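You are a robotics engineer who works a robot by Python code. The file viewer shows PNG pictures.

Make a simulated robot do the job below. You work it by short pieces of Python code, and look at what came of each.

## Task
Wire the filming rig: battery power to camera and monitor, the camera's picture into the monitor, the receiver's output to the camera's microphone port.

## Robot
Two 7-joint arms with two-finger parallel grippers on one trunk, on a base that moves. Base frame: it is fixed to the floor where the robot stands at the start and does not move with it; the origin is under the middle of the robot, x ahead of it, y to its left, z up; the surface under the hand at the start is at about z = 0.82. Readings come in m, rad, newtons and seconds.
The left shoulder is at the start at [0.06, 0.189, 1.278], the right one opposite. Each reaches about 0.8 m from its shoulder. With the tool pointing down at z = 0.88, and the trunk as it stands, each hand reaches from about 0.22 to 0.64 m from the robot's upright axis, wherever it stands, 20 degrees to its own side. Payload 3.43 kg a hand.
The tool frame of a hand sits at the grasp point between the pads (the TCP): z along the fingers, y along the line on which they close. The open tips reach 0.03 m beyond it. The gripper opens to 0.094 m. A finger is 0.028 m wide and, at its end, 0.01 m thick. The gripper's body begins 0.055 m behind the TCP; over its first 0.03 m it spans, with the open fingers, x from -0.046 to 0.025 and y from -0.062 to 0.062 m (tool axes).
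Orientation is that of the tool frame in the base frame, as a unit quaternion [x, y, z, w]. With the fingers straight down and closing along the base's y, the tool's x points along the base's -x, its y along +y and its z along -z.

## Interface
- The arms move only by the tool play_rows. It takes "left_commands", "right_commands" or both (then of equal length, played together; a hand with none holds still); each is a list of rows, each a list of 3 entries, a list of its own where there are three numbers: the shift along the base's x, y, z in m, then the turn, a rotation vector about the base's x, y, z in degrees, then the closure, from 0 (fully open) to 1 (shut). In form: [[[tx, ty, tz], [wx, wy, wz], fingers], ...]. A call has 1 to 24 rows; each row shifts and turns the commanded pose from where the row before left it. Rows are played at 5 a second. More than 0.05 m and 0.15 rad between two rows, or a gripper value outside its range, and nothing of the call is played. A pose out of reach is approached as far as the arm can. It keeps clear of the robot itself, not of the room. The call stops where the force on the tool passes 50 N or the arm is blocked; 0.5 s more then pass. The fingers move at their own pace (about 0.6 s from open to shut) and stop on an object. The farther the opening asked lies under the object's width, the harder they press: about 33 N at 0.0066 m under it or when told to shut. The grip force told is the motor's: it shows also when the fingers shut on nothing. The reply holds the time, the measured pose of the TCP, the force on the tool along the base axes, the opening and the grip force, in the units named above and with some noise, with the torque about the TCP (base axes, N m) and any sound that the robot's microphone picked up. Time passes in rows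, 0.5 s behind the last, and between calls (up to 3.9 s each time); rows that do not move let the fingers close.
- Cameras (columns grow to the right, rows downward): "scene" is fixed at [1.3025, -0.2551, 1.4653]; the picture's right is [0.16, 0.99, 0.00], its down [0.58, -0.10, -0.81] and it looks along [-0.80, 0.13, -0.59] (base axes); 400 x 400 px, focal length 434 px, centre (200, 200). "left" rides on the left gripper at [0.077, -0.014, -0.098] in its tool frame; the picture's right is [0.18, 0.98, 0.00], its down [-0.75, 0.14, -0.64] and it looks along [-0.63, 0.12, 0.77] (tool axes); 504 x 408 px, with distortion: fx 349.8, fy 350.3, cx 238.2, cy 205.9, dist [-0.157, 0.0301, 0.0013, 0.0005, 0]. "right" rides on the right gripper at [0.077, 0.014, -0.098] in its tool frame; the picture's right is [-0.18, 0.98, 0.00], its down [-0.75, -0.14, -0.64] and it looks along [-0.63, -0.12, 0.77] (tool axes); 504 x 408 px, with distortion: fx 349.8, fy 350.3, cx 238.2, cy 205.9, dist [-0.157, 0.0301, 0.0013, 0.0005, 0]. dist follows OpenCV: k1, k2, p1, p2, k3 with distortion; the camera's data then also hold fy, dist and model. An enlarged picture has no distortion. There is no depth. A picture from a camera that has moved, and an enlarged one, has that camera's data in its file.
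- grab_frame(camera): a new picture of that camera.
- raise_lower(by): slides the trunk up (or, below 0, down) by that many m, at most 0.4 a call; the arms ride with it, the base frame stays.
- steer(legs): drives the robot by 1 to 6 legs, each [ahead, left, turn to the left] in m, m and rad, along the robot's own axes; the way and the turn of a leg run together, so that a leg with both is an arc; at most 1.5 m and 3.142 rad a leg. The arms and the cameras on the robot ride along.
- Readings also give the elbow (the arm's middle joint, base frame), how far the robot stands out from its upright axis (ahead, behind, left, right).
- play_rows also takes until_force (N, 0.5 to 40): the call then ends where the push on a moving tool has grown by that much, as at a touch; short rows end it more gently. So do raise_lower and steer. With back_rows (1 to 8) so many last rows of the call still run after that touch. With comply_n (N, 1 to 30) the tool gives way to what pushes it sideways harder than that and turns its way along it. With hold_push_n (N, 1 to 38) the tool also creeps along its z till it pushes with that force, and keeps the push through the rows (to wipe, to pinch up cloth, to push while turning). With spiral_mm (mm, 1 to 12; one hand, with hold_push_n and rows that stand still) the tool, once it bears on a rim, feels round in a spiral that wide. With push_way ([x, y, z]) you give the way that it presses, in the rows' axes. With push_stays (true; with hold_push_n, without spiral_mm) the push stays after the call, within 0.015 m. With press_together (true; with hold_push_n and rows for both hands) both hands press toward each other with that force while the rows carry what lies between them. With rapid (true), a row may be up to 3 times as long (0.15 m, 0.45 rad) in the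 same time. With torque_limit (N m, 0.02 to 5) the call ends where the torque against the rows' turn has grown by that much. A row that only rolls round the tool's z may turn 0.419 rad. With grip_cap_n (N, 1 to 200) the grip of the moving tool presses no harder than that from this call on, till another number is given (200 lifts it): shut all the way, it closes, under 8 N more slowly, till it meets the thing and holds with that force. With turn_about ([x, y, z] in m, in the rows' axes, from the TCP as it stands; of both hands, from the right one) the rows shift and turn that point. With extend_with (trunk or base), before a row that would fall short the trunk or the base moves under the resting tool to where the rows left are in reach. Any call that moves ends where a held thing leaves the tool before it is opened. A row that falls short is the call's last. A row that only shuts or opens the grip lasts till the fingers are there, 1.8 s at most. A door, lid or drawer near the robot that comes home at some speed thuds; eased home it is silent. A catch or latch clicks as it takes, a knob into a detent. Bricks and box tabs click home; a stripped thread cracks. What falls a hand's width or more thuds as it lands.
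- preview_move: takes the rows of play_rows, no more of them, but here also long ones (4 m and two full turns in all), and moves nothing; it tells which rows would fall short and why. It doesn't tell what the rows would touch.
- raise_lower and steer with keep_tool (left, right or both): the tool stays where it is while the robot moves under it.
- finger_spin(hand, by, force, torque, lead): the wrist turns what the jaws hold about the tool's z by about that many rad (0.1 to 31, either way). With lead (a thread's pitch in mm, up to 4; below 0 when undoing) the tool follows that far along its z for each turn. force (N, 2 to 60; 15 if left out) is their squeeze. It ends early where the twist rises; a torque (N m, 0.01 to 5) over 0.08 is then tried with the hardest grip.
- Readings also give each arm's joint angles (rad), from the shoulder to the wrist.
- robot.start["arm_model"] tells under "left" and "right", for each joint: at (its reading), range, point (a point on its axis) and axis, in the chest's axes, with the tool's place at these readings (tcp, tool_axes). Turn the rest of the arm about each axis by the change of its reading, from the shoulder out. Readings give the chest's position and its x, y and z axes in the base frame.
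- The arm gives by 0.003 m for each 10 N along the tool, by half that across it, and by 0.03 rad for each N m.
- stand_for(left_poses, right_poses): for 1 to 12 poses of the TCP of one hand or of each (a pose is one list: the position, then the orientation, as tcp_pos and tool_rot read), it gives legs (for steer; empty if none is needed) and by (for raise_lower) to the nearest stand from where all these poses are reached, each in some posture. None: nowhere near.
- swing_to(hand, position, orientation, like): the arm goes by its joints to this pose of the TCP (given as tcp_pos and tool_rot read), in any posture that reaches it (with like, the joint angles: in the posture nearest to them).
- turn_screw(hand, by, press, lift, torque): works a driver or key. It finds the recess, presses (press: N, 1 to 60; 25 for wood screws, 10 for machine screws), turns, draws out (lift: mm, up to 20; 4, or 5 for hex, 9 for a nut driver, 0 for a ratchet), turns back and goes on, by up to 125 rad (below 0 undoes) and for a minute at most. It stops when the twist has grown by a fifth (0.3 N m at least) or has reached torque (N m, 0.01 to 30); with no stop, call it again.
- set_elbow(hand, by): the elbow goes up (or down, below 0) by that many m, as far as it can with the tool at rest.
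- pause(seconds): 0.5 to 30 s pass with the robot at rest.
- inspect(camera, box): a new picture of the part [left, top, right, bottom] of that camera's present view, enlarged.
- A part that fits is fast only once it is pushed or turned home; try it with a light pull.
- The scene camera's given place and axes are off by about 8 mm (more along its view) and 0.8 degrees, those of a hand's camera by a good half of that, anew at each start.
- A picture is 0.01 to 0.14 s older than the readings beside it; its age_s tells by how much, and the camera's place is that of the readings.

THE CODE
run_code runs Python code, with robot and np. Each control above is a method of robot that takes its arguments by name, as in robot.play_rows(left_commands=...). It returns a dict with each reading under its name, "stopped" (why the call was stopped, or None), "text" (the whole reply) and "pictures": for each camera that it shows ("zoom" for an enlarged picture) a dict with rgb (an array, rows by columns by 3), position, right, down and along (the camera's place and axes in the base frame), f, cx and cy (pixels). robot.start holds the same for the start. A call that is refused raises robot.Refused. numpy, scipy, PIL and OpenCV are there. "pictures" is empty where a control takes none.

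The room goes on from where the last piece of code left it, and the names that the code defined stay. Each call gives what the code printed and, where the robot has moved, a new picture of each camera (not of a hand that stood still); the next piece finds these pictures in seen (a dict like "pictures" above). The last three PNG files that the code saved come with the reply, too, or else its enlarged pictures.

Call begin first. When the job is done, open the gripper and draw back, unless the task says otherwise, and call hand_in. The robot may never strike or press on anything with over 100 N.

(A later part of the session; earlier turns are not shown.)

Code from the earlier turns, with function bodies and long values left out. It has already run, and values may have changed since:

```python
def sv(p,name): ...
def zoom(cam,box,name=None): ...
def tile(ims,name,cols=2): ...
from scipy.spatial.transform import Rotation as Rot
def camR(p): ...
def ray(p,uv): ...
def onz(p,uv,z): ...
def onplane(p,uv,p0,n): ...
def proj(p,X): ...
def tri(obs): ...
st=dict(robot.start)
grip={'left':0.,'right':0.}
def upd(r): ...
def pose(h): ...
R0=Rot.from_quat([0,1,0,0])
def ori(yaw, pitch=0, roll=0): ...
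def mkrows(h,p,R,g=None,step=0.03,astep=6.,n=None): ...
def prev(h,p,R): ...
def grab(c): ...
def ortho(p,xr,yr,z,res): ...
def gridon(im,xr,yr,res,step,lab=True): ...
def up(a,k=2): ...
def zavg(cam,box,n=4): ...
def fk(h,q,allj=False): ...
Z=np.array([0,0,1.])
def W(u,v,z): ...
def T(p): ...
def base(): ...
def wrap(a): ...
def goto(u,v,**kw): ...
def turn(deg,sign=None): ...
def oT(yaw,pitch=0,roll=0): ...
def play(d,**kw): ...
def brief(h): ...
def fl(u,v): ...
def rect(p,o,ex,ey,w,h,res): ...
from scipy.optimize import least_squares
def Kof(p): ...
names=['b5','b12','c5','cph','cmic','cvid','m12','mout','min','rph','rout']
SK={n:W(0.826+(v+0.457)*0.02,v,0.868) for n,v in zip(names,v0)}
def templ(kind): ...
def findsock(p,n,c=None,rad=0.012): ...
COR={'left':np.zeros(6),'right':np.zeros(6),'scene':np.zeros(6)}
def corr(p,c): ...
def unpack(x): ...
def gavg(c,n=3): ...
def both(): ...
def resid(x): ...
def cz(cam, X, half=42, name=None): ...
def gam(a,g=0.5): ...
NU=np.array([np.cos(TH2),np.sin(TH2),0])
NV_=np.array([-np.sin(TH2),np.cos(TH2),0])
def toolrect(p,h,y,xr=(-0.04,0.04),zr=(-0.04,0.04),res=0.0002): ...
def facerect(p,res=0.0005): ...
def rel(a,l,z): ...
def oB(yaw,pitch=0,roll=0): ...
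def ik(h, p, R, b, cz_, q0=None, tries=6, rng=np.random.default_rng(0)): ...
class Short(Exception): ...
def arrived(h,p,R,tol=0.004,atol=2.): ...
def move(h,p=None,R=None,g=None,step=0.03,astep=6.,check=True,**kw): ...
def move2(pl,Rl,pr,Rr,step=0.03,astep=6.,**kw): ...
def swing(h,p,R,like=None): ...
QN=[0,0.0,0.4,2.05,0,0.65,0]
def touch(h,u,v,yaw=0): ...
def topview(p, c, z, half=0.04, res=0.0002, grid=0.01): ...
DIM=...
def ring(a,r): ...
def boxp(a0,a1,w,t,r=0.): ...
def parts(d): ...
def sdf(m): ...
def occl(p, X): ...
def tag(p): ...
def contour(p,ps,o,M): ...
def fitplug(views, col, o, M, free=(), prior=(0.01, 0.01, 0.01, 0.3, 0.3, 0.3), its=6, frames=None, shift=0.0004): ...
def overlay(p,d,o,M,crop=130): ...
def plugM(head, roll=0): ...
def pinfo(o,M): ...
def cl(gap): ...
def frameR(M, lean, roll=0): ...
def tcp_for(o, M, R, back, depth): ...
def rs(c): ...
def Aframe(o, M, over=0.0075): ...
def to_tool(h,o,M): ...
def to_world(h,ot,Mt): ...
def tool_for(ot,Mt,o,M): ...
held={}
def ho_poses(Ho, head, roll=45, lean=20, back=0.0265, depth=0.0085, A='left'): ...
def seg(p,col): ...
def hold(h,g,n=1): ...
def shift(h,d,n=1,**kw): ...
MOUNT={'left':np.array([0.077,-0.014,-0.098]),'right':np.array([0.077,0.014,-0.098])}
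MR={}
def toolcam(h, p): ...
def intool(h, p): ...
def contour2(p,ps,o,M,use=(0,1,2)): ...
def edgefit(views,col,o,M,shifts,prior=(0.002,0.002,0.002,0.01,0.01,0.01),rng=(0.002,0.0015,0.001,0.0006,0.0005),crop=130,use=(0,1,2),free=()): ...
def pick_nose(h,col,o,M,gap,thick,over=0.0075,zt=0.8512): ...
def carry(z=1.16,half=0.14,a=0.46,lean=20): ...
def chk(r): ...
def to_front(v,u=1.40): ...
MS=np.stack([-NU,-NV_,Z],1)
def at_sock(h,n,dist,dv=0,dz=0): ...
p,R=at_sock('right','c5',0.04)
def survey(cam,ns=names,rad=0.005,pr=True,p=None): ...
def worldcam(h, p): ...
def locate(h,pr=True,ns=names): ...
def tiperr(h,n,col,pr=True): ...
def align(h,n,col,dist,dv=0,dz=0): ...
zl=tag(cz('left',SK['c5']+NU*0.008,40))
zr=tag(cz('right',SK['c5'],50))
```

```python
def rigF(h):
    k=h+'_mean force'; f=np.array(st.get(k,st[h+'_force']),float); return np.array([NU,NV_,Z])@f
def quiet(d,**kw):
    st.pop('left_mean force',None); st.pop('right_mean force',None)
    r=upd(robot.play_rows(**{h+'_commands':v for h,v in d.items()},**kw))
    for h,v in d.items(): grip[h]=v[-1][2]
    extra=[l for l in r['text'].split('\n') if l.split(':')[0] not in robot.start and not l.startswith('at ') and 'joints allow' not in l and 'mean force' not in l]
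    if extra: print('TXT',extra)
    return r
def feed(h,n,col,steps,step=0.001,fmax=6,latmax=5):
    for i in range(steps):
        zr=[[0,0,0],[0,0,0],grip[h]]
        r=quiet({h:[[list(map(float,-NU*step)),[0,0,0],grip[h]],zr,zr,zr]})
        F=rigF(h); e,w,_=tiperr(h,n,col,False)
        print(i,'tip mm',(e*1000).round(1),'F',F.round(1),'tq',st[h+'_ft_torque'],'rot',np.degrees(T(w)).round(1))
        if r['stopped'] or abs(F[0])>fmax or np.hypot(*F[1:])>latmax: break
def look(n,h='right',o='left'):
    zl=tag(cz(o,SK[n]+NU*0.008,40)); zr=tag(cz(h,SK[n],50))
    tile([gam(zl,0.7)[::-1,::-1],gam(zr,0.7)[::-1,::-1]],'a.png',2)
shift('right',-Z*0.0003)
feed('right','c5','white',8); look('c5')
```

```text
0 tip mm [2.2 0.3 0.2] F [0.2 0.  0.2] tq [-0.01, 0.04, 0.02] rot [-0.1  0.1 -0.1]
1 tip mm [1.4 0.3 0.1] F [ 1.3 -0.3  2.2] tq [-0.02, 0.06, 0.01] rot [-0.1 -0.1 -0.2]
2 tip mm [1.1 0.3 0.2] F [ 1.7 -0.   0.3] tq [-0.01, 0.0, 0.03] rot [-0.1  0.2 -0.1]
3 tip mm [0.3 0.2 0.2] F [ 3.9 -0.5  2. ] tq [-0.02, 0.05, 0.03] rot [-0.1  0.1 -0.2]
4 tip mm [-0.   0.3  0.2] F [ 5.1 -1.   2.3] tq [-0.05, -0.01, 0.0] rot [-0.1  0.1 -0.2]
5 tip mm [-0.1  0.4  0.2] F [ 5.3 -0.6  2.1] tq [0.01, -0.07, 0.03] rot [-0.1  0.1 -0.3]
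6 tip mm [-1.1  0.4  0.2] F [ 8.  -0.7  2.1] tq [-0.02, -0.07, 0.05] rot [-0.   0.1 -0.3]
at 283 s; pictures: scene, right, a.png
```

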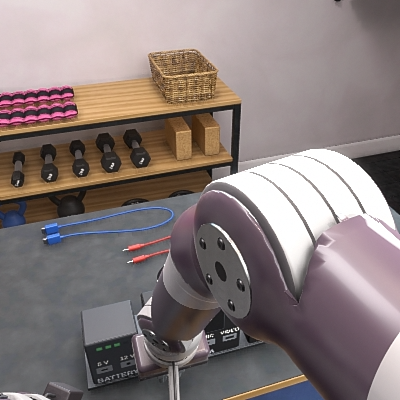

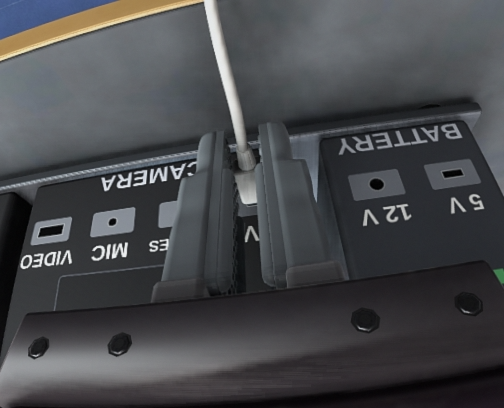

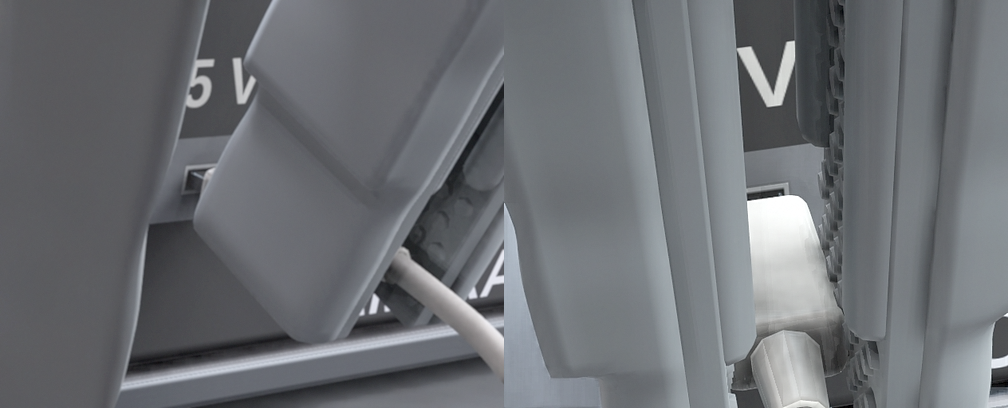

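```python
def ownzoom(h,half=70):
    ot,Mt=held[h]; p=toolcam(h,grab(h)); u,v=proj(p,ot-Mt[:,0]*0.015)[0]; hw=half*504/408
    return toolcam(h,zoom(h,[int(u-hw),int(v-half),int(u+hw),int(v+half)]))
z=ownzoom('right'); f=edgefit([z],'white',*held['right'],[1e-5],crop=150,prior=(0.002,0.002,0.002,0.01,0.05,0.01)); print(f[0])
zl=zavg('left',[130,185,214,253],1); zl=corr(zl,COR['left'])
tile([up(f[3][0]),up(gam(zl,0.6)[54:354,102:402][::-1,::-1])],'a.png',2)
```

```text
edge pts [64] d mm [-1.3 -0.  -0.5] rot deg [ 0.1  1.6 -0. ] shifts [[0.0, -0.0, -0.0]]
[-0.0204 -0.0009  0.0314]
at 283 s; pictures: a.png
```

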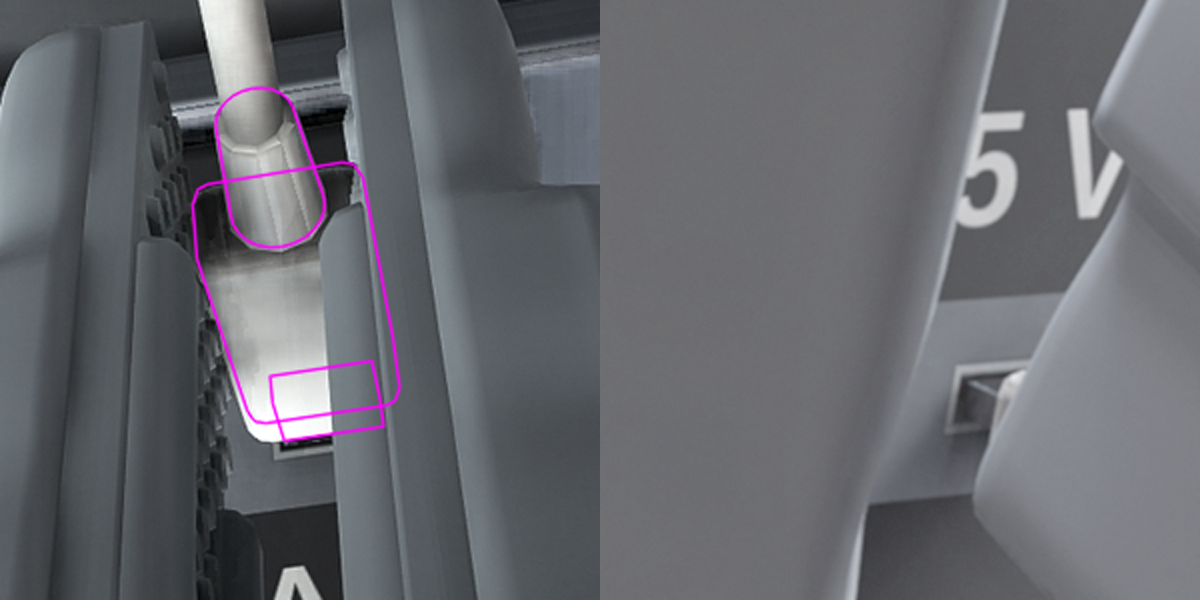

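```python
shift('right',Z*0.0003)
feed('right','c5','white',6,fmax=18); look('c5'); survey('scene');
```

```text
0 tip mm [-1.6  0.3  0.2] F [ 9.3 -0.2  3. ] tq [-0.01, -0.07, 0.03] rot [-0.1  0.1 -0.2]
1 tip mm [-1.7  0.3  0.2] F [10.  -0.   3.6] tq [0.02, -0.08, 0.02] rot [-0.1  0.1 -0.2]
2 tip mm [-2.3  0.2  0.1] F [11.7 -0.4  3.8] tq [0.04, -0.09, 0.02] rot [-0.2  0.4 -0.1]
TXT ['heard: snap']
3 tip mm [-5.4  0.1  0.2] F [8.7 0.4 2.4] tq [0.03, -0.07, -0.02] rot [-0.1  0.2 -0.1]
4 tip mm [-5.6  0.   0.1] F [ 9.7 -1.5  2.9] tq [-0.03, -0.1, 0.03] rot [-0.2  0.2 -0.3]
5 tip mm [-5.6  0.   0.1] F [11.6 -2.6  3.1] tq [-0.04, -0.11, 0.06] rot [-0.1  0.2 -0.3]
scene {'b5': [0.0, -0.0]}
at 289 s; pictures: scene, right, a.png
```

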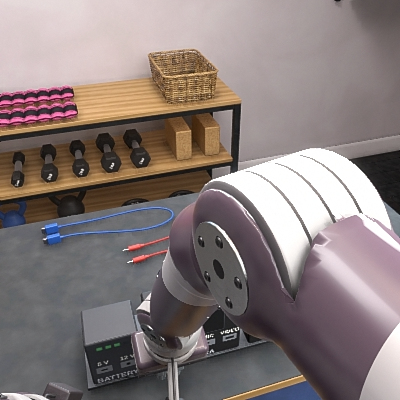

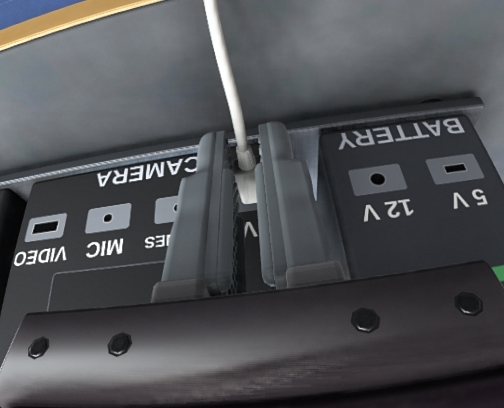

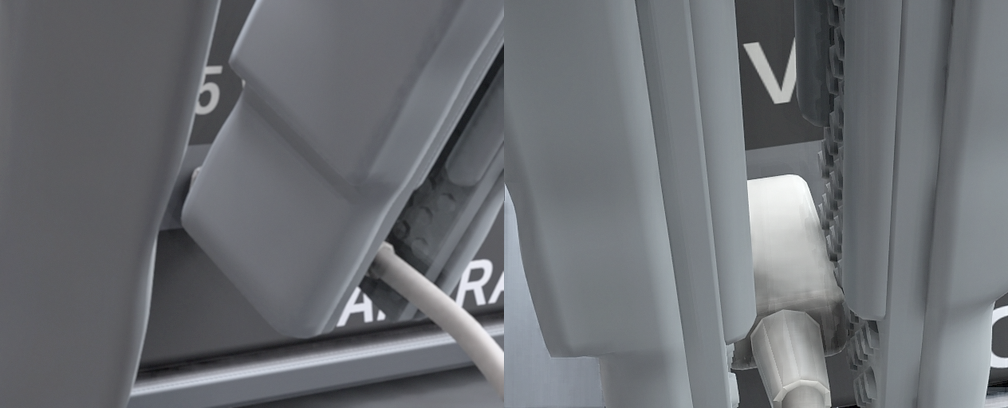

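```python
def ease(h,n,col,target=-2.0,nmax=12):
    for i in range(nmax):
        F=rigF(h)
        if F[0]<=target: break
        zr=[[0,0,0],[0,0,0],grip[h]]
        d=NU*float(np.clip((F[0]-target)*0.0004,0.0006,0.003))
        quiet({h:[[list(map(float,d)),[0,0,0],grip[h]],zr,zr,zr]})
        e,w,_=tiperr(h,n,col,False); print('ease tip',(e*1000).round(1),'F',rigF(h).round(1))
def release(h,gap):
    shift(h,-NU*0.0008)
    quiet({h:[[[0,0,0],[0,0,0],cl(gap)]]*3}); brief(h)
    p,R=pose(h); held.pop(h,None)
    move(h,p-R.as_matrix()[:,2]*0.035,R,step=0.008,until_force=4)
ease('right','c5','white')
```

```text
ease tip [-5.6  0.   0.1] F [ 7.6 -2.   1. ]
ease tip [-5.6  0.   0.1] F [-0.9 -0.6  1.2]
ease tip [-5.5  0.   0.1] F [-2.5 -0.3  1.5]
at 291 s; pictures: scene
```

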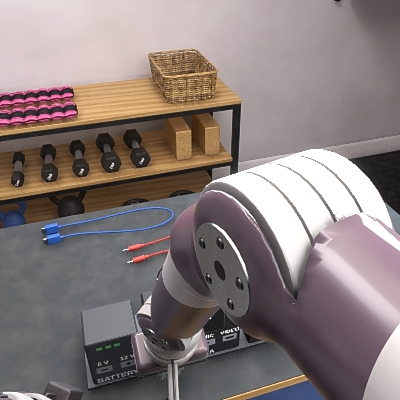

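```python
release('right',0.022)
move('right',W(0.92,-0.30,0.95),oT(200,20),g=cl(0.05),step=0.015)
z=cz('right',SK['c5']+NU*0.01,50); z2=cz('left',SK['c5']+NU*0.01,50); z3=cz('scene',SK['c5']+NU*0.01,34)
tile([gam(z,0.7)[::-1,::-1],gam(z2,0.7)[::-1,::-1],z3],'a.png',3)
```

```text
right uvz [ 0.8622 -0.3699  0.8877] z [-0.345  0.006 -0.939] x [ 0.938 -0.014 -0.345] F [-0.1  0.2  0.3] gap 0.0219 gf 0.0 q [-0.25  0.71  0.58  1.37 -0.52  0.17  0.74]
at 297 s; pictures: scene, right, a.png
```

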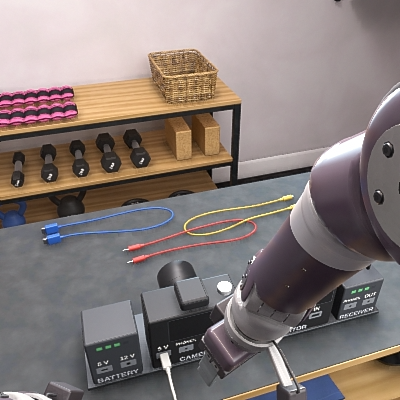

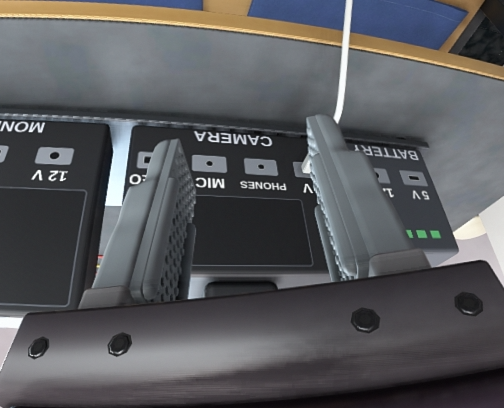

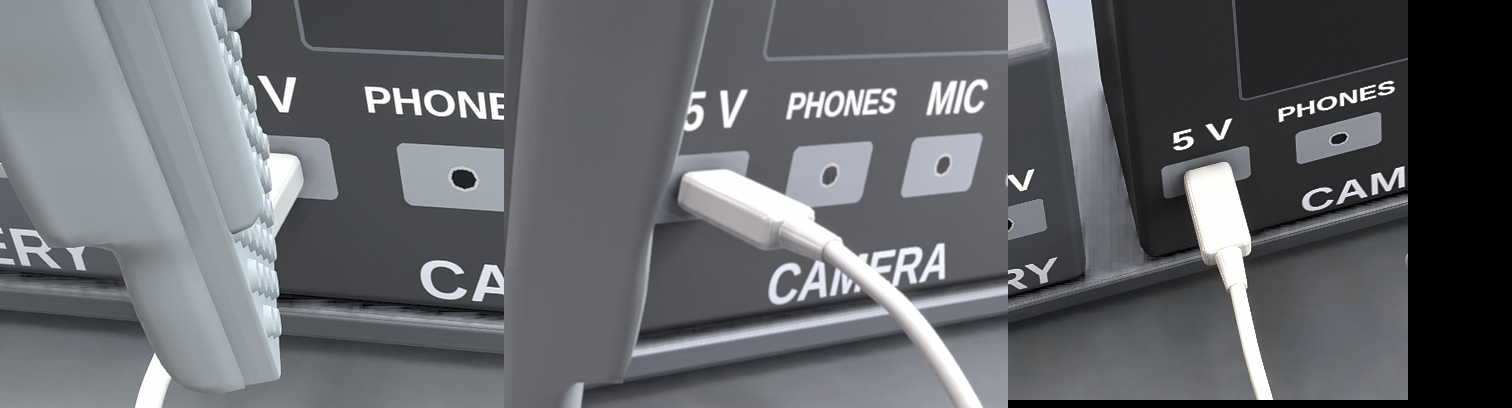

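```python
def ho_setup(Ho,head,col,A='left',B='right',gap=0.03,roll=45):
    HM,pA,RA,pB,RB=ho_poses(Ho,head,roll=roll,A=A)
    for h,p,R in((A,pA,RA),(B,pB,RB)):
        e,q=ik(h,p,R,base(),st['chest position'][2]); print(h,round(e,2),q.round(2))
        if e>0.1: raise Short('ik')
    move(B,pB-RB.as_matrix()[:,2]*0.10+Z*0.02,RB,g=cl(gap),step=0.02,astep=5)
    move(A,pA,RA,step=0.02,astep=5)
    move(B,pB-RB.as_matrix()[:,2]*0.04,RB)
    # the plug in the giving hand, from that hand's camera
    ot,Mt=held[A]; ot=ot.copy(); ot[1]=0; held[A]=(ot,Mt)
    o,M=to_world(A,*held[A])
    vs=[ownzoom(A),intool(A,tag(cz(B,o-M[:,0]*0.015,60)))]
    f=edgefit(vs,col,*held[A],[1e-5,0.0015],crop=150,prior=(0.0015,0.0015,0.0015,0.01,0.01,0.03),use=(0,1)); print(f[0])
    tile([up(a) for a in f[3]],'a.png',2)
    return f,HM
f,HM=ho_setup(W(0.915,-0.47,0.98),184,'white')
```

```text
left 0.0 [-0.04  0.57  0.52  1.46  1.14  0.88 -0.77]
right 0.0 [-0.12  0.17  1.01  1.48  1.59  0.71 -1.24]
edge pts [145, 117] d mm [ 0.9  1.6 -0.1] rot deg [0.  0.3 1.3] shifts [[-0.0, 0.0, -0.0], [2.4, -1.2, -1.1]]
[0.0068 0.0002 0.0238]
at 304 s; pictures: scene, right, left, a.png
```

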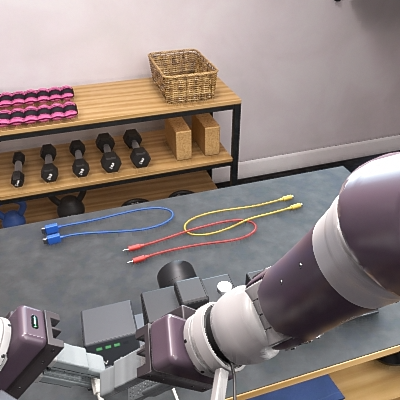

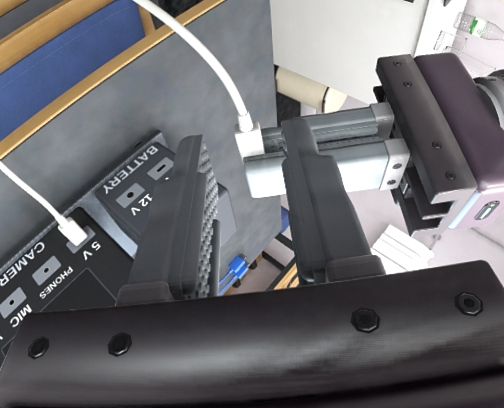

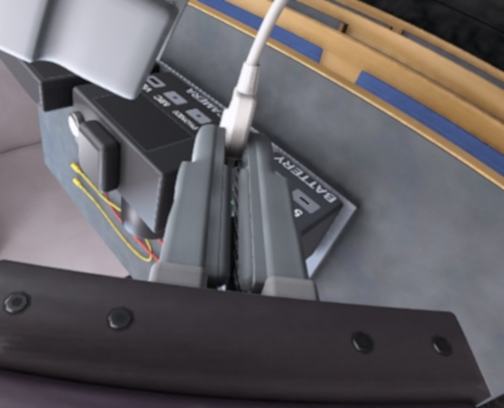

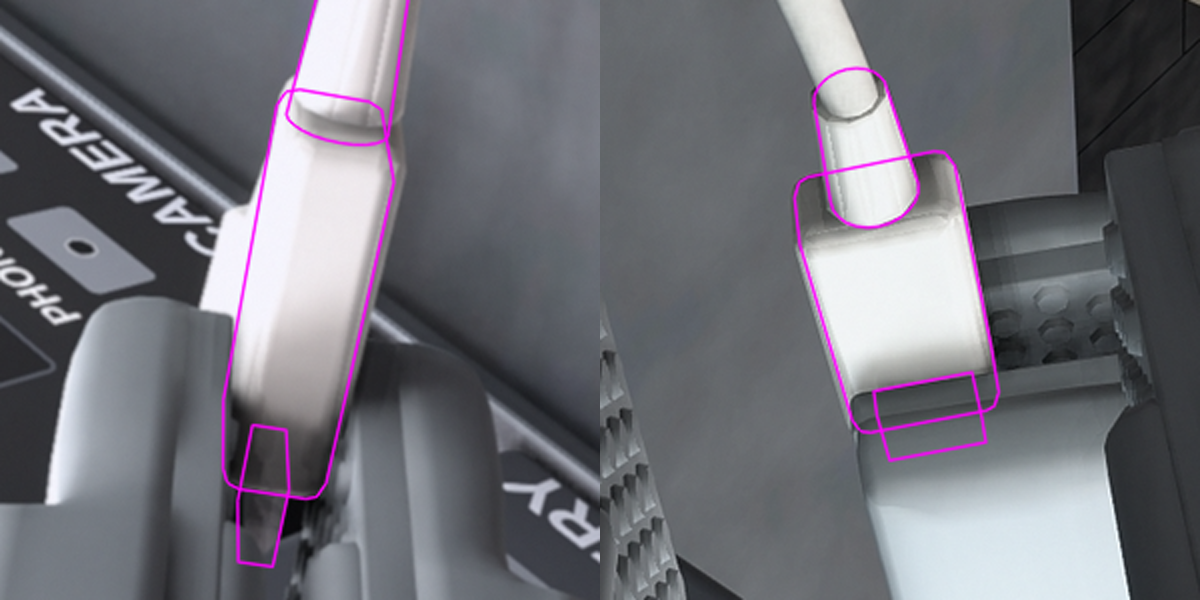

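```python
def ho_take(col,fA,A='left',B='right',lean=20,back=0.0262,depth=0.0085,gap=0.024,flipw=False):
    held[A]=(fA[0],fA[1])
    MtB=(R0.inv()*Rot.from_euler('y',lean,degrees=True)).as_matrix()
    goal=MtB[:,0]*back+np.array([0,0,0.03-depth])
    def est():
        o,M=to_world(A,*held[A]); ot,Mt=to_tool(B,o,M)
        if Mt[1,1]<0: Mt=Mt@np.diag([1,-1,-1])
        held[B]=(ot,Mt); z=ownzoom(B)
        t,R=pose(A); z['hands'].append((to_tool(B,t,R.as_matrix()))+(st[A+'_finger_gap'],))
        f=edgefit([z],col,ot,Mt,[1e-5],crop=150,prior=(0.001,0.001,0.001,0.003,0.003,0.003),use=(0,1)); return f
    for stand in(0.012,0.0):
        f=est(); t,R=pose(B); Rm=R.as_matrix()
        o=t+Rm@f[0]; M=Rm@f[1]; p,Rn=tool_for(goal+np.array([0,0,stand]),MtB,o,M)
        r=move(B,p,Rn,g=cl(gap),step=0.008,until_force=3)
        if r['stopped']: raise Short('touch in hand-over')
    f=est(); print('in B',f[0],'goal',goal); 
    Rm=pose(B)[1].as_matrix(); d=f[0]-goal; d[1]+=0.0009 if B=='right' else 0
    if np.linalg.norm(d)>0.001: shift(B,Rm@d,until_force=3)
    quiet({B:[[[0,0,0],[0,0,0],cl(DIM[col]['W']+0.004)]]}); quiet({B:[[[0,0,0],[0,0,0],1.0]]*2}); brief(B); brief(A)
    if abs(st[B+'_finger_gap']-DIM[col]['W'])>0.002: raise Short('odd grip')
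    held[B]=(goal.copy(),MtB)
    quiet({A:[[[0,0,0],[0,0,0],cl(DIM[col]['T']+0.011)]]*2}); held.pop(A)
    p,R=pose(A); a=to_world(B,*held[B])[1][:,0]
    move(A,p-R.as_matrix()[:,2]*0.04+a*0.008,R,step=0.01)
    z=ownzoom(B); g=edgefit([z],col,*held[B],[1e-5],crop=150,prior=(0.0015,0.0015,0.0015,0.005,0.005,0.005)); print(g[0])
    tile([up(f[3][0]),up(g[3][0])],'a.png',2)
    return g
g=ho_take('white',f)
```

```text
edge pts [91] d mm [ 0.  -0.7  1.4] rot deg [ 0. -0. -0.] shifts [[-0.0, -0.0, -0.0]]
edge pts [111] d mm [-1.7  0.   0.3] rot deg [ 0. -0.  0.] shifts [[0.0, -0.0, -0.0]]
edge pts [113] d mm [-2.5 -0.1 -0.5] rot deg [ 0. -0.  0.] shifts [[0.0, -0.0, -0.0]]
in B [-0.023   0.0003  0.0285] goal [-0.0246  0.      0.0305]
right uvz [ 0.9503 -0.4519  0.9962] z [-0.295 -0.677 -0.674] x [ 0.953 -0.158 -0.258] F [-0.3  0.7 -0.2] gap 0.0119 gf 33.4 q [-0.13  0.11  1.06  1.48  1.58  0.7  -1.23]
left uvz [ 0.9086 -0.4873  0.9977] z [-0.048  0.705 -0.708] x [0.998 0.069 0.001] F [-0.1 -0.2  0.8] gap 0.0069 gf 33.7 q [-0.03  0.42  0.78  1.28  1.09  0.91 -0.7 ]
edge pts [65] d mm [-0.3 -0.7 -0.3] rot deg [-0.  0. -0.] shifts [[0.0, -0.0, 0.0]]
[-0.0243 -0.0007  0.0306]
at 311 s; pictures: scene, right, left, a.png
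```

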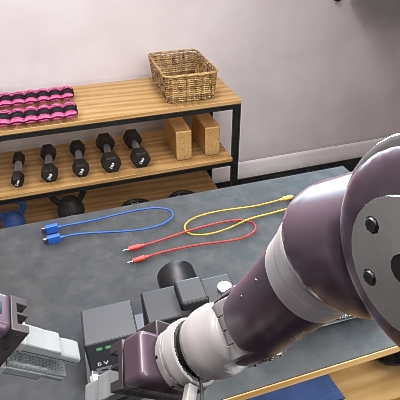

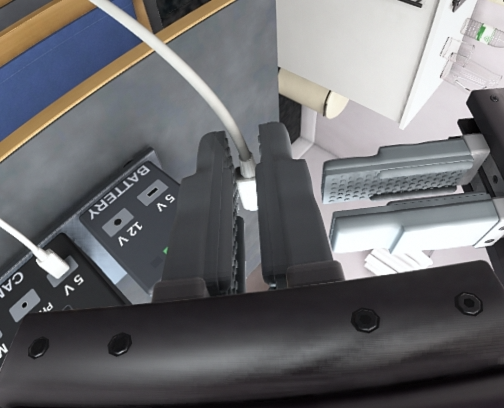

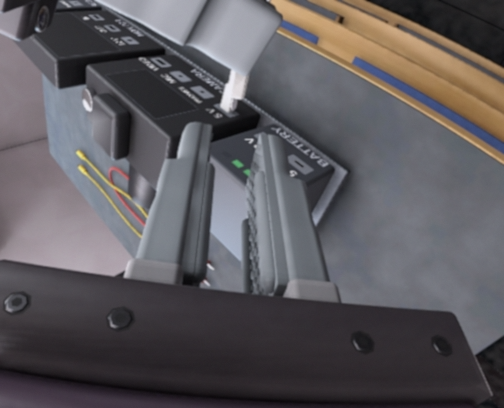

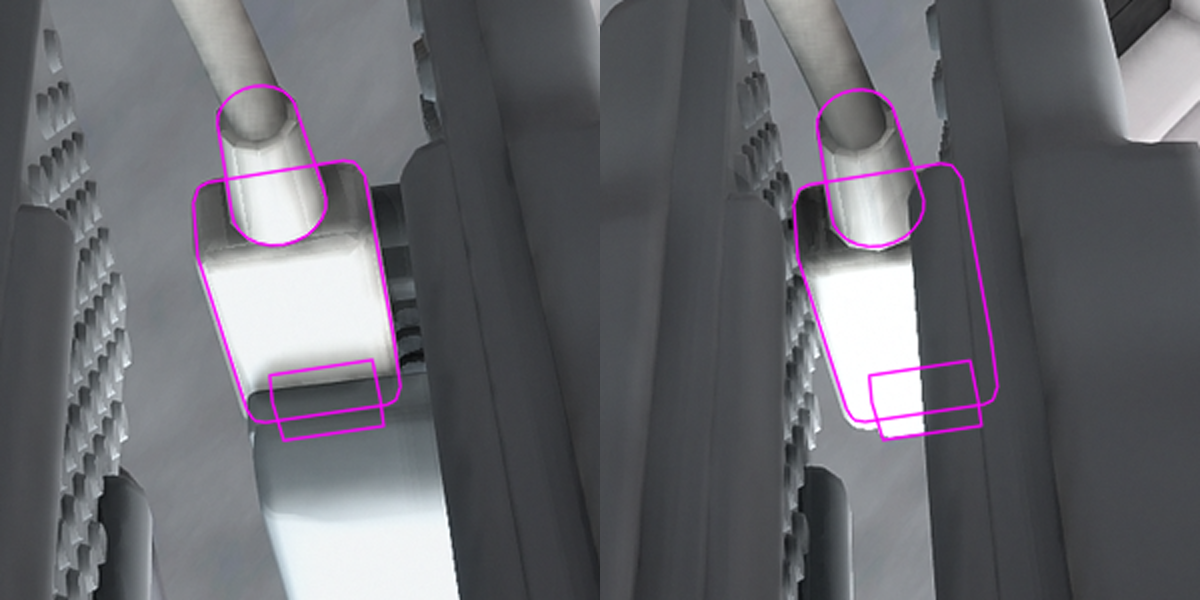

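```python
held['right']=(g[0],held['right'][1])
move('left',W(0.92,-0.62,0.97),oT(140,20),g=0,step=0.02,astep=5)
p,R=at_sock('right','b5',0.06,0,0.03); move('right',p,R,step=0.02,astep=5)
p,R=at_sock('right','b5',0.035); move('right',p,R,step=0.01)
move('left',W(0.87,-0.585,0.90),oT(112,28),step=0.015,astep=5)
align('right','b5','white',0.012); align('right','b5','white',0.004); tiperr('right','b5','white')
def look(n,h='right',o='left',col=None):
    zl=tag(cz(o,SK[n]+NU*0.008,40)); zr=tag(cz(h,SK[n],50))
    ims=[gam(zl,0.7)[::-1,::-1],gam(zr,0.7)[::-1,::-1]]
    if col:
        t,Rm,d=locate(h,False); ot,Mt=held[h]
        try:
            ds=survey(o,[n],pr=False,p=dict(zl,hands=[]))
        except Exception as e: ds={}
        zz=dict(zl,rgb=gam(zl,0.7)); im=overlay(zz,DIM[col],t+Rm@ot,Rm@Mt,200)
        ims.append(im[::-1,::-1])
    tile(ims,'a.png',3); return zl
zl=look('b5',col='white')
```

```text
right seen ['cph'] offset mm [-0.3  0.1  1.4] res px [-0.  0.]
tip from socket (out,side,up) mm [28.5 -1.1  2.5] turn needed deg [ 0.   0.2 -0.3]
Traceback (most recent call last):
  File "code54", line 7, in <module>
    align('right','b5','white',0.012); align('right','b5','white',0.004); tiperr('right','b5','white')
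                                       ~~~~~^^^^^^^^^^^^^^^^^^^^^^^^^^^^
  File "code46", line 25, in align
    e,w,arm=tiperr(h,n,col)
            ~~~~~~^^^^^^^^^
  File "code46", line 20, in tiperr
    t,Rm,d=locate(h,pr); ot,Mt=held[h]; o=t+Rm@ot; M=Rm@Mt; tip=o+M[:,0]*DIM[col]['tl']
           ~~~~~~^^^^^^
  File "code46", line 12, in locate
    if not ob: raise Short('no sockets seen')
               ^^^^^^^^^^^^^^^^^^^^^^^^^^^^^^
Short: no sockets seen
at 321 s; pictures: scene, right, left
```

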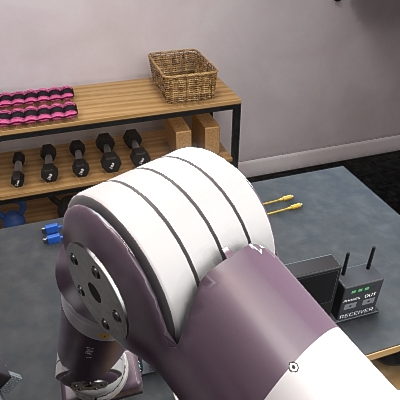

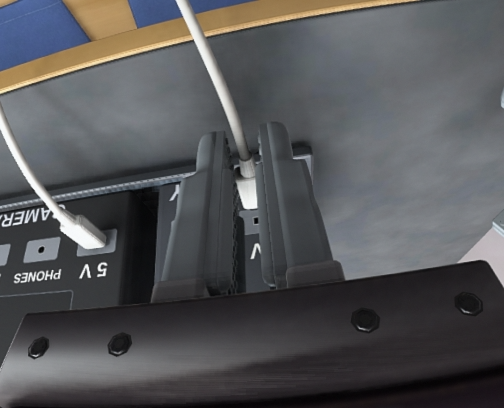

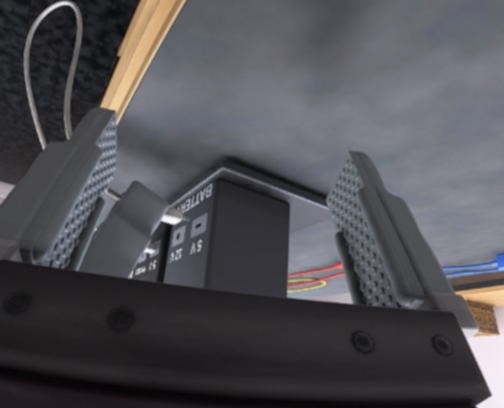

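```python
def locate(h,pr=True,ns=names,thr=0.86):
    p,t,Rm=worldcam(h,grab(h)); ob=[]
    for n in ns:
        if n in USED or occl(p,SK[n][None]).any(): continue
        uv,s,X=findsock(p,n,rad=0.005)
        if s>thr: ob.append((n,uv))
    if not ob:
        if pr: print('no sockets seen')
        return t,Rm,np.zeros(3)
    def rs(d):
        q=dict(p); q['position']=p['position']+d
        return np.r_[((proj(q,np.array([SK[n] for n,_ in ob]))-np.array([u for _,u in ob]))/0.25).ravel(),d/0.001]
    s=least_squares(rs,np.zeros(3),x_scale=0.001,loss='soft_l1')
    if pr: print(h,'seen',[n for n,_ in ob],'offset mm',(T(s.x)*1000).round(1),'res px',(s.fun[:-3]*0.25).round(1))
    return t+s.x,Rm,s.x
USED={'c5'}
def sideview(n,col,h='right',o='left',half=36):
    zl=tag(cz(o,SK[n]+NU*0.008,half))
    uv,s,X=findsock(zl,n,rad=0.008); print('side socket score',round(s,2))
    if s>0.7:
        _,v=ray(zl,uv); d=SK[n]-X; zl['position']=zl['position']+d-(d@v)*v
    t,Rm,d=locate(h,False); ot,Mt=held[h]; oo,M=t+Rm@ot,Rm@Mt
    zl['hands']=[(t,Rm,st[h+'_finger_gap'])]
    g=dict(zl,rgb=gam(zl,0.7))
    f=edgefit([g],col,oo,M,[1e-5],prior=(0.002,0.0005,0.002,0.003,0.003,0.003),crop=200)
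    tip=f[0]+f[1][:,0]*DIM[col]['tl']; print('side view: tip (out,side,up) mm',(np.array([NU,NV_,Z])@(tip-SK[n])*1000).round(1))
    zr=tag(cz(h,SK[n],50))
    tile([g['rgb'][::-1,::-1],f[3][0][::-1,::-1],gam(zr,0.7)[::-1,::-1]],'a.png',3)
    return np.array([NU,NV_,Z])@(tip-SK[n])
align('right','b5','white',0.005); tiperr('right','b5','white')
sideview('b5','white');
```

```text
right seen ['cph'] offset mm [-0.2  0.2  0.9] res px [-0.  0.]
tip from socket (out,side,up) mm [12.3  1.  -0.4] turn needed deg [-0.1 -0.2  0.1]
right seen ['cph'] offset mm [-0.3  0.2  1.4] res px [-0.  0.]
tip from socket (out,side,up) mm [ 5.5 -1.6  1.3] turn needed deg [ 0.3 -0.2  0.1]
side socket score 0.72
edge pts [87] d mm [ 2.7  0.  -1.4] rot deg [0. 0. 0.] shifts [[-0.0, -0.0, -0.0]]
side view: tip (out,side,up) mm [ 2.8 -1.6 -0.1]
at 321 s; pictures: scene, right, a.png
```

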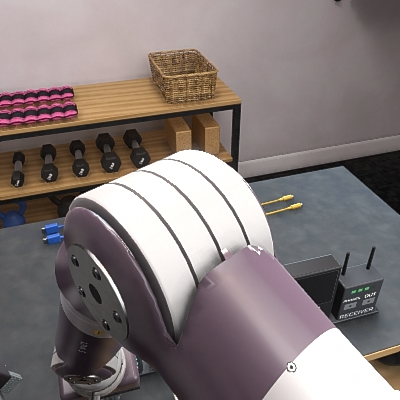

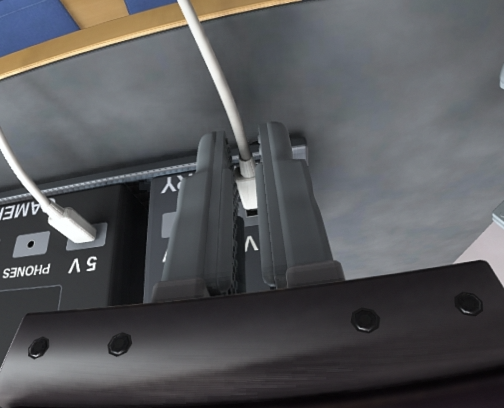

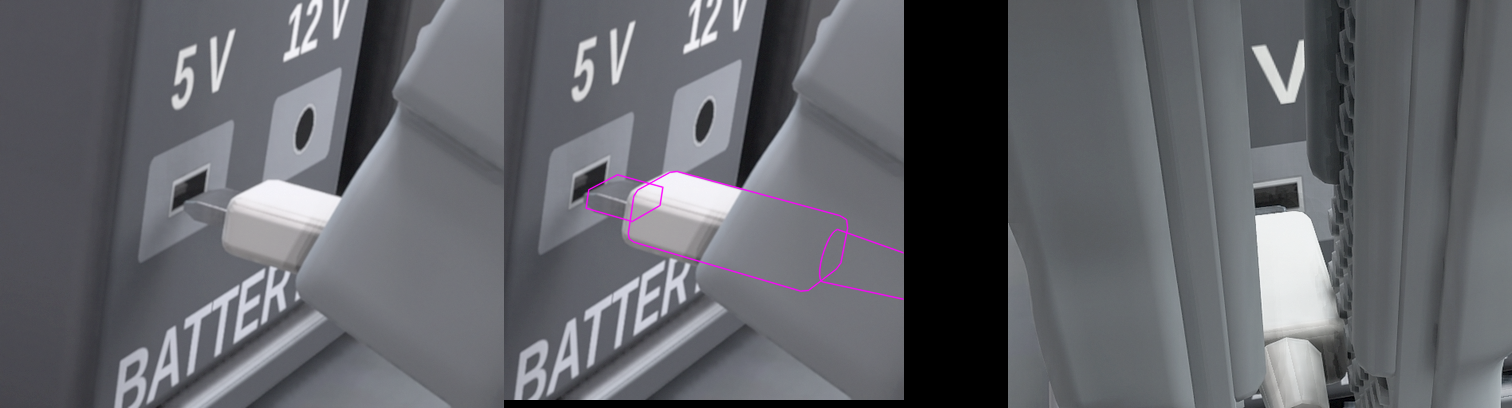

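```python
shift('right',NV_*0.0013-NU*0.0008)
tiperr('right','b5','white'); sideview('b5','white');
```

```text
right seen ['cph'] offset mm [-1.6 -0.6  1.2] res px [0. 0.]
tip from socket (out,side,up) mm [ 3.7 -0.7  0.9] turn needed deg [ 0.4 -0.3  0.1]
side socket score 0.42
edge pts [90] d mm [ 3.4  0.1 -1.8] rot deg [0. 0. 0.] shifts [[-0.0, -0.0, -0.0]]
side view: tip (out,side,up) mm [ 0.3 -0.8 -0.8]
at 322 s; pictures: scene, a.png
```

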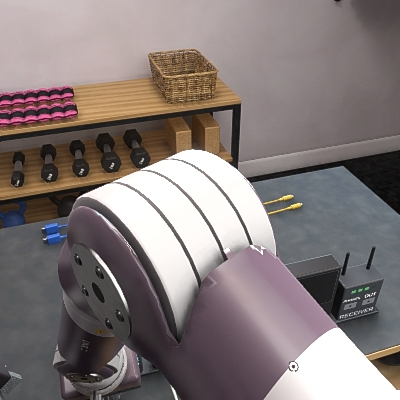

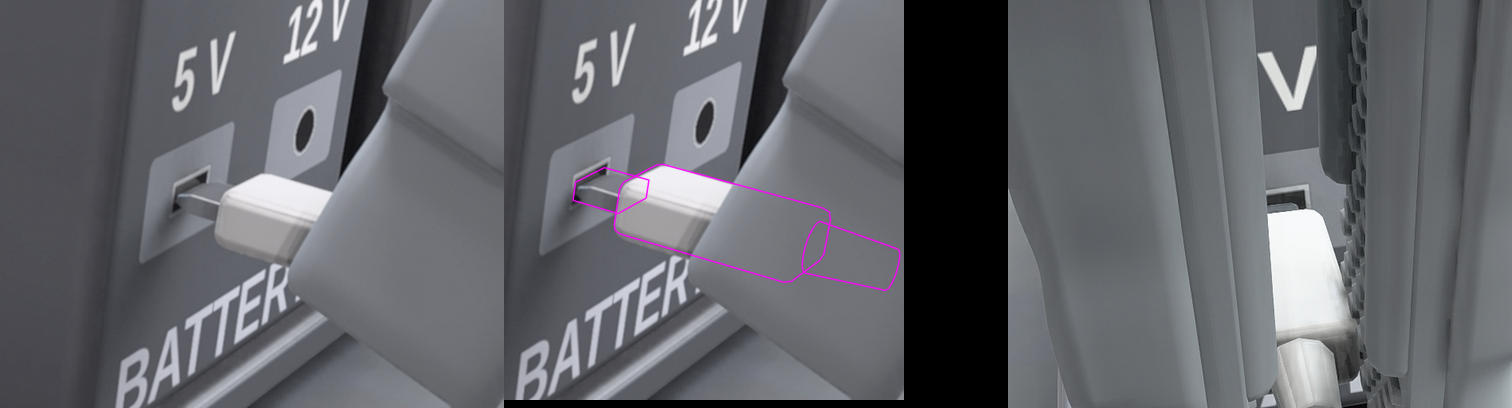

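```python
def push(h,n,col,steps=16,step=0.001,fmax=18,latmax=5.5,after=2):
    snap=None
    for i in range(steps):
        zr=[[0,0,0],[0,0,0],grip[h]]
        F=rigF(h); lat=np.zeros(3)
        if i>0:
            lat=np.clip((NV_*F[1]*(abs(F[1])>1.2)+Z*F[2]*(abs(F[2])>1.5))*0.00008,-0.0003,0.0003)
        r=quiet({h:[[list(map(float,-NU*step+lat)),[0,0,0],grip[h]],zr,zr,zr]})
        F=rigF(h); e,w,_=tiperr(h,n,col,False)
        print(i,'tip mm',(e*1000).round(1),'F',F.round(1))
        if 'snap' in r['text'] or 'click' in r['text']: snap=i
        if r['stopped'] or abs(F[0])>fmax or np.hypot(*F[1:])>latmax: break
        if snap is not None and i>=snap+after: break
    return snap
shift('right',NV_*0.0003+Z*0.0005)
push('right','b5','white'); zl=look('b5')
```

```text
0 tip mm [4.2 0.4 1.1] F [ 1.9 -0.6  0.4]
1 tip mm [2.5 1.4 0.7] F [ 2.6 -0.6 -0.2]
2 tip mm [2.2 1.4 0.8] F [ 5.4 -0.   0.5]
3 tip mm [2.1 0.8 1. ] F [ 7.  -0.7  0.5]
4 tip mm [2.1 0.6 0.8] F [ 6.7 -0.7  0.6]
5 tip mm [1.1 0.6 1. ] F [ 8.9 -1.4  2.5]
6 tip mm [1.1 0.6 0.8] F [ 9.7 -3.1  0.8]
7 tip mm [0.5 0.7 0.6] F [11.3 -2.8  1.5]
TXT ['heard: snap']
8 tip mm [-1.9  0.3  0.9] F [11.2 -1.8  1.8]
9 tip mm [-2.3  0.2  1. ] F [ 9.3 -2.1  0.7]
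10 tip mm [-2.8 -0.1  0.9] F [ 9.9 -2.7  1.2]
at 332 s; pictures: scene, right, a.png
```

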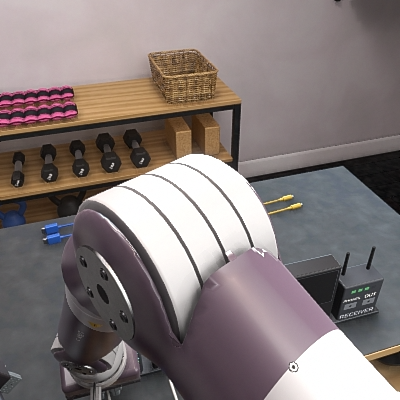

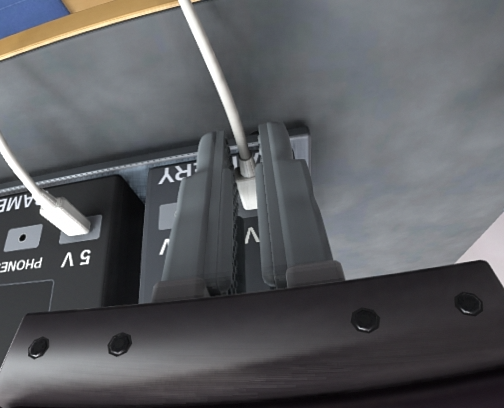

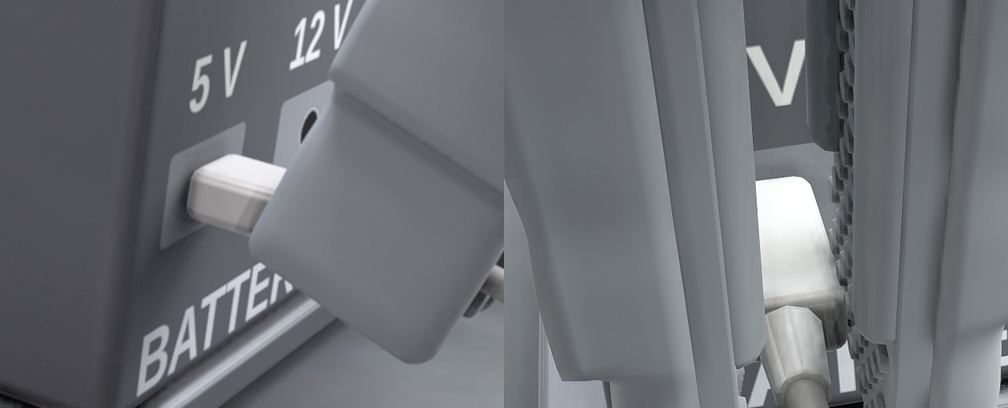

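```python
ease('right','b5','white'); USED.add('b5')
release('right',0.022)
move('right',W(0.95,-0.30,0.97),oT(190,20),g=0,step=0.02)
move('left',W(0.93,-0.58,0.95),oT(135,22),step=0.02)
survey('left');survey('right');survey('scene')
z=cz('right',(SK['c5']+SK['b5'])/2,90); z2=cz('left',(SK['c5']+SK['b5'])/2,70); z3=cz('scene',(SK['c5']+SK['b5'])/2,50)
tile([gam(z,0.7)[::-1,::-1],gam(z2,0.7)[::-1,::-1],z3],'a.png',3)
```

```text
ease tip [-2.6  0.   0.9] F [ 3.2 -1.4 -0.1]
ease tip [-2.6  0.   0.9] F [ 0.1 -0.5  0. ]
ease tip [-2.8 -0.1  1.2] F [-2.2  1.   0. ]
right uvz [ 0.8644 -0.4643  0.886 ] z [-0.343  0.004 -0.939] x [ 0.939 -0.018 -0.343] F [-0.  -0.1  0.6] gap 0.0216 gf 0.0 q [-0.45  1.17 -0.22  1.72  2.39 -0.22 -1.97]
left uvz [ 0.9319 -0.5767  0.9517] z [-0.267  0.264 -0.927] x [ 0.652 -0.659 -0.375] F [-0.2 -0.3 -1. ] gap 0.0938 gf 0.1 q [-0.04  0.13  1.05  1.41  0.8   0.35 -1.45]
Traceback (most recent call last):
  File "code58", line 5, in <module>
    move('left',W(0.93,-0.58,0.95),oT(135,22),step=0.02)
    ~~~~^^^^^^^^^^^^^^^^^^^^^^^^^^^^^^^^^^^^^^^^^^^^^^^^
  File "code21", line 10, in move
    if check and 'until_force' not in kw: arrived(h,p,R)
                                          ~~~~~~~^^^^^^^
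  File "code21", line 7, in arrived
    brief(h); raise Short('%s short by %.4f m %.1f deg'%(h,e,a))
              ^^^^^^^^^^^^^^^^^^^^^^^^^^^^^^^^^^^^^^^^^^^^^^^^^^
Short: left short by 0.0042 m 0.3 deg
at 342 s; pictures: scene, right, left
```

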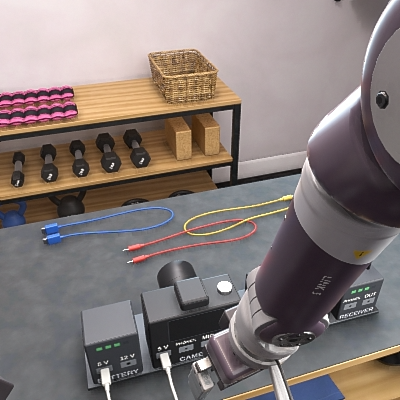

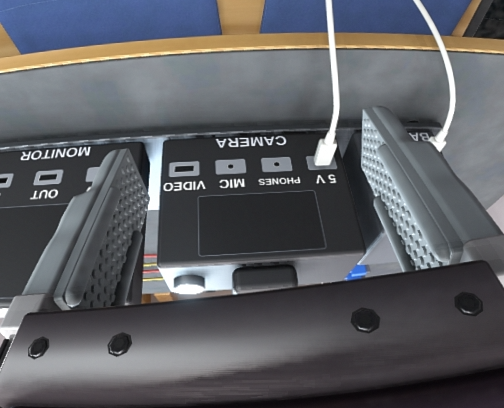

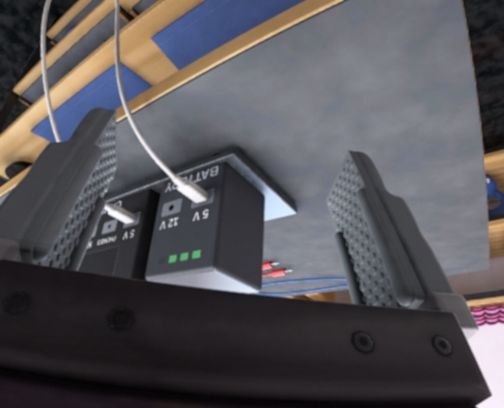

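```python
arrived.__defaults__=(0.007,2.)
survey('right');survey('scene')
z2=cz('left',(SK['c5']+SK['b5'])/2,70); z3=cz('scene',(SK['c5']+SK['b5'])/2,50)
tile([gam(z2,0.7)[::-1,::-1],z3],'a.png',2)
def tuck():
    pl,Rl=pose('left'); pr,Rr_=pose('right')
    move2(pl+Z*0.06+NU*0.02,Rl,pr+Z*0.06+NU*0.02,Rr_)
    upd(robot.raise_lower(by=float(1.28-st['chest position'][2])))
    swing('right',rel(0.38,-0.19,1.16),oB(0),QN); swing('left',rel(0.38,0.19,1.16),oB(0),QN)
def to_back(v,u=0.05):
    b=T([*base()[:2],0])
    chk(goto(1.5,b[1])); chk(goto(1.5,0.9)); chk(turn(0,1)); chk(goto(0.0,0.9)); chk(goto(0.0,v)); chk(turn(0)); chk(goto(u,v))
tuck(); to_back(0.05,0.0)
```

```text
right {'cph': [-0.6, -1.0], 'cmic': [-0.9, -0.9], 'cvid': [-1.2, -0.7]}
scene {'b12': [0.0, -0.0], 'rph': [-0.0, 0.1], 'rout': [-0.2, 0.0]}
right uvz [ 1.0298 -0.2717  1.1605] z [-0.002 -0.002 -1.   ] x [ 1.    -0.021 -0.002] F [0.5 0.5 0.1] gap 0.0937 gf 0.0 q [-0.    0.53 -0.48  2.43  0.    0.65 -0.  ]
left uvz [ 1.0212 -0.6519  1.1589] z [ 0.  0. -1.] x [ 1.    -0.017  0.   ] F [ 0.2  0.2 -1.8] gap 0.0938 gf 0.0 q [ 0.01  0.02  0.5   1.91  0.    0.71 -0.01]
base uv [ 1.5022 -0.4665] hd 178.7 stopped None
base uv [1.5028 0.8769] hd 177.4 stopped None
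base uv [1.5062 0.8764] hd -1.1 stopped None
base uv [0.0191 0.8997] hd -1.2 stopped None
base uv [-0.0038  0.0472] hd -1.3 stopped None
base uv [-0.0033  0.0454] hd -0.1 stopped None
base uv [0.0007 0.0516] hd -0.5 stopped None
at 380 s; pictures: scene, right, left, a.png
```

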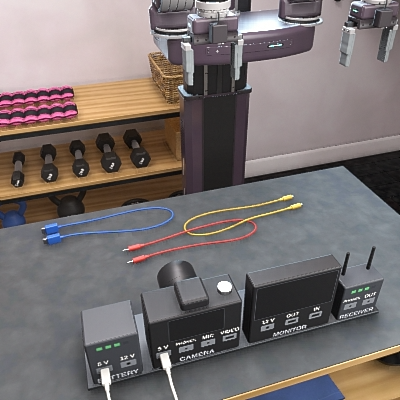

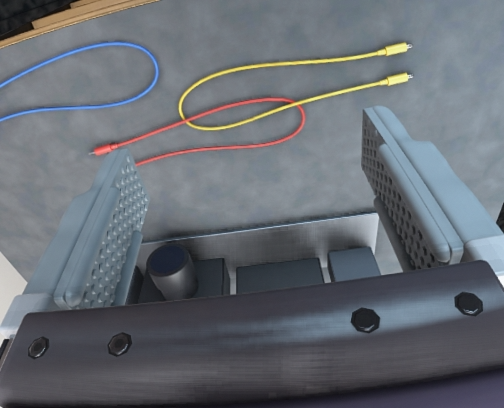

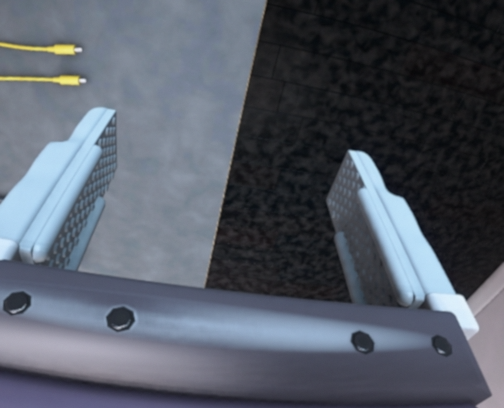

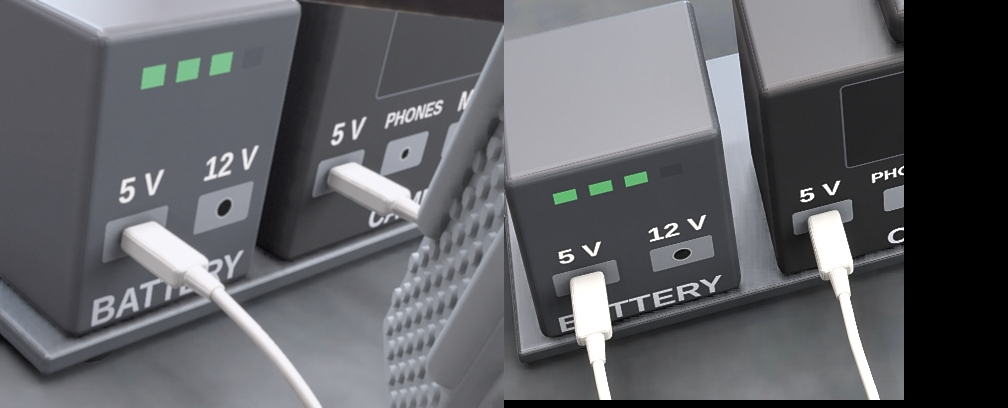

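```python
r=upd(robot.raise_lower(by=-0.1))
move2(W(0.45,0.20,0.98),oT(-5,-10),W(0.42,-0.04,0.98),oT(20,-10))
Sc=corr(grab('scene'),COR['scene'])
y1=onz(Sc,(288,197.5),0.8255); y2=onz(Sc,(296.5,206.5),0.8255); print(T(y1),T(y2))
yc=(y1+y2)/2
vs=[tag(cz('left',yc,60)),tag(cz('right',yc,60)),tag(cz('scene',yc,34))]
tile(vs+[zoom('scene',[175,195,265,255]),cz('right',W(0.52,-0.14,0.823),110)],'a.png',3)
```

```text
[0.4479 0.0462 0.8255] [0.4898 0.0483 0.8255]
at 384 s; pictures: scene, right, left, a.png
```

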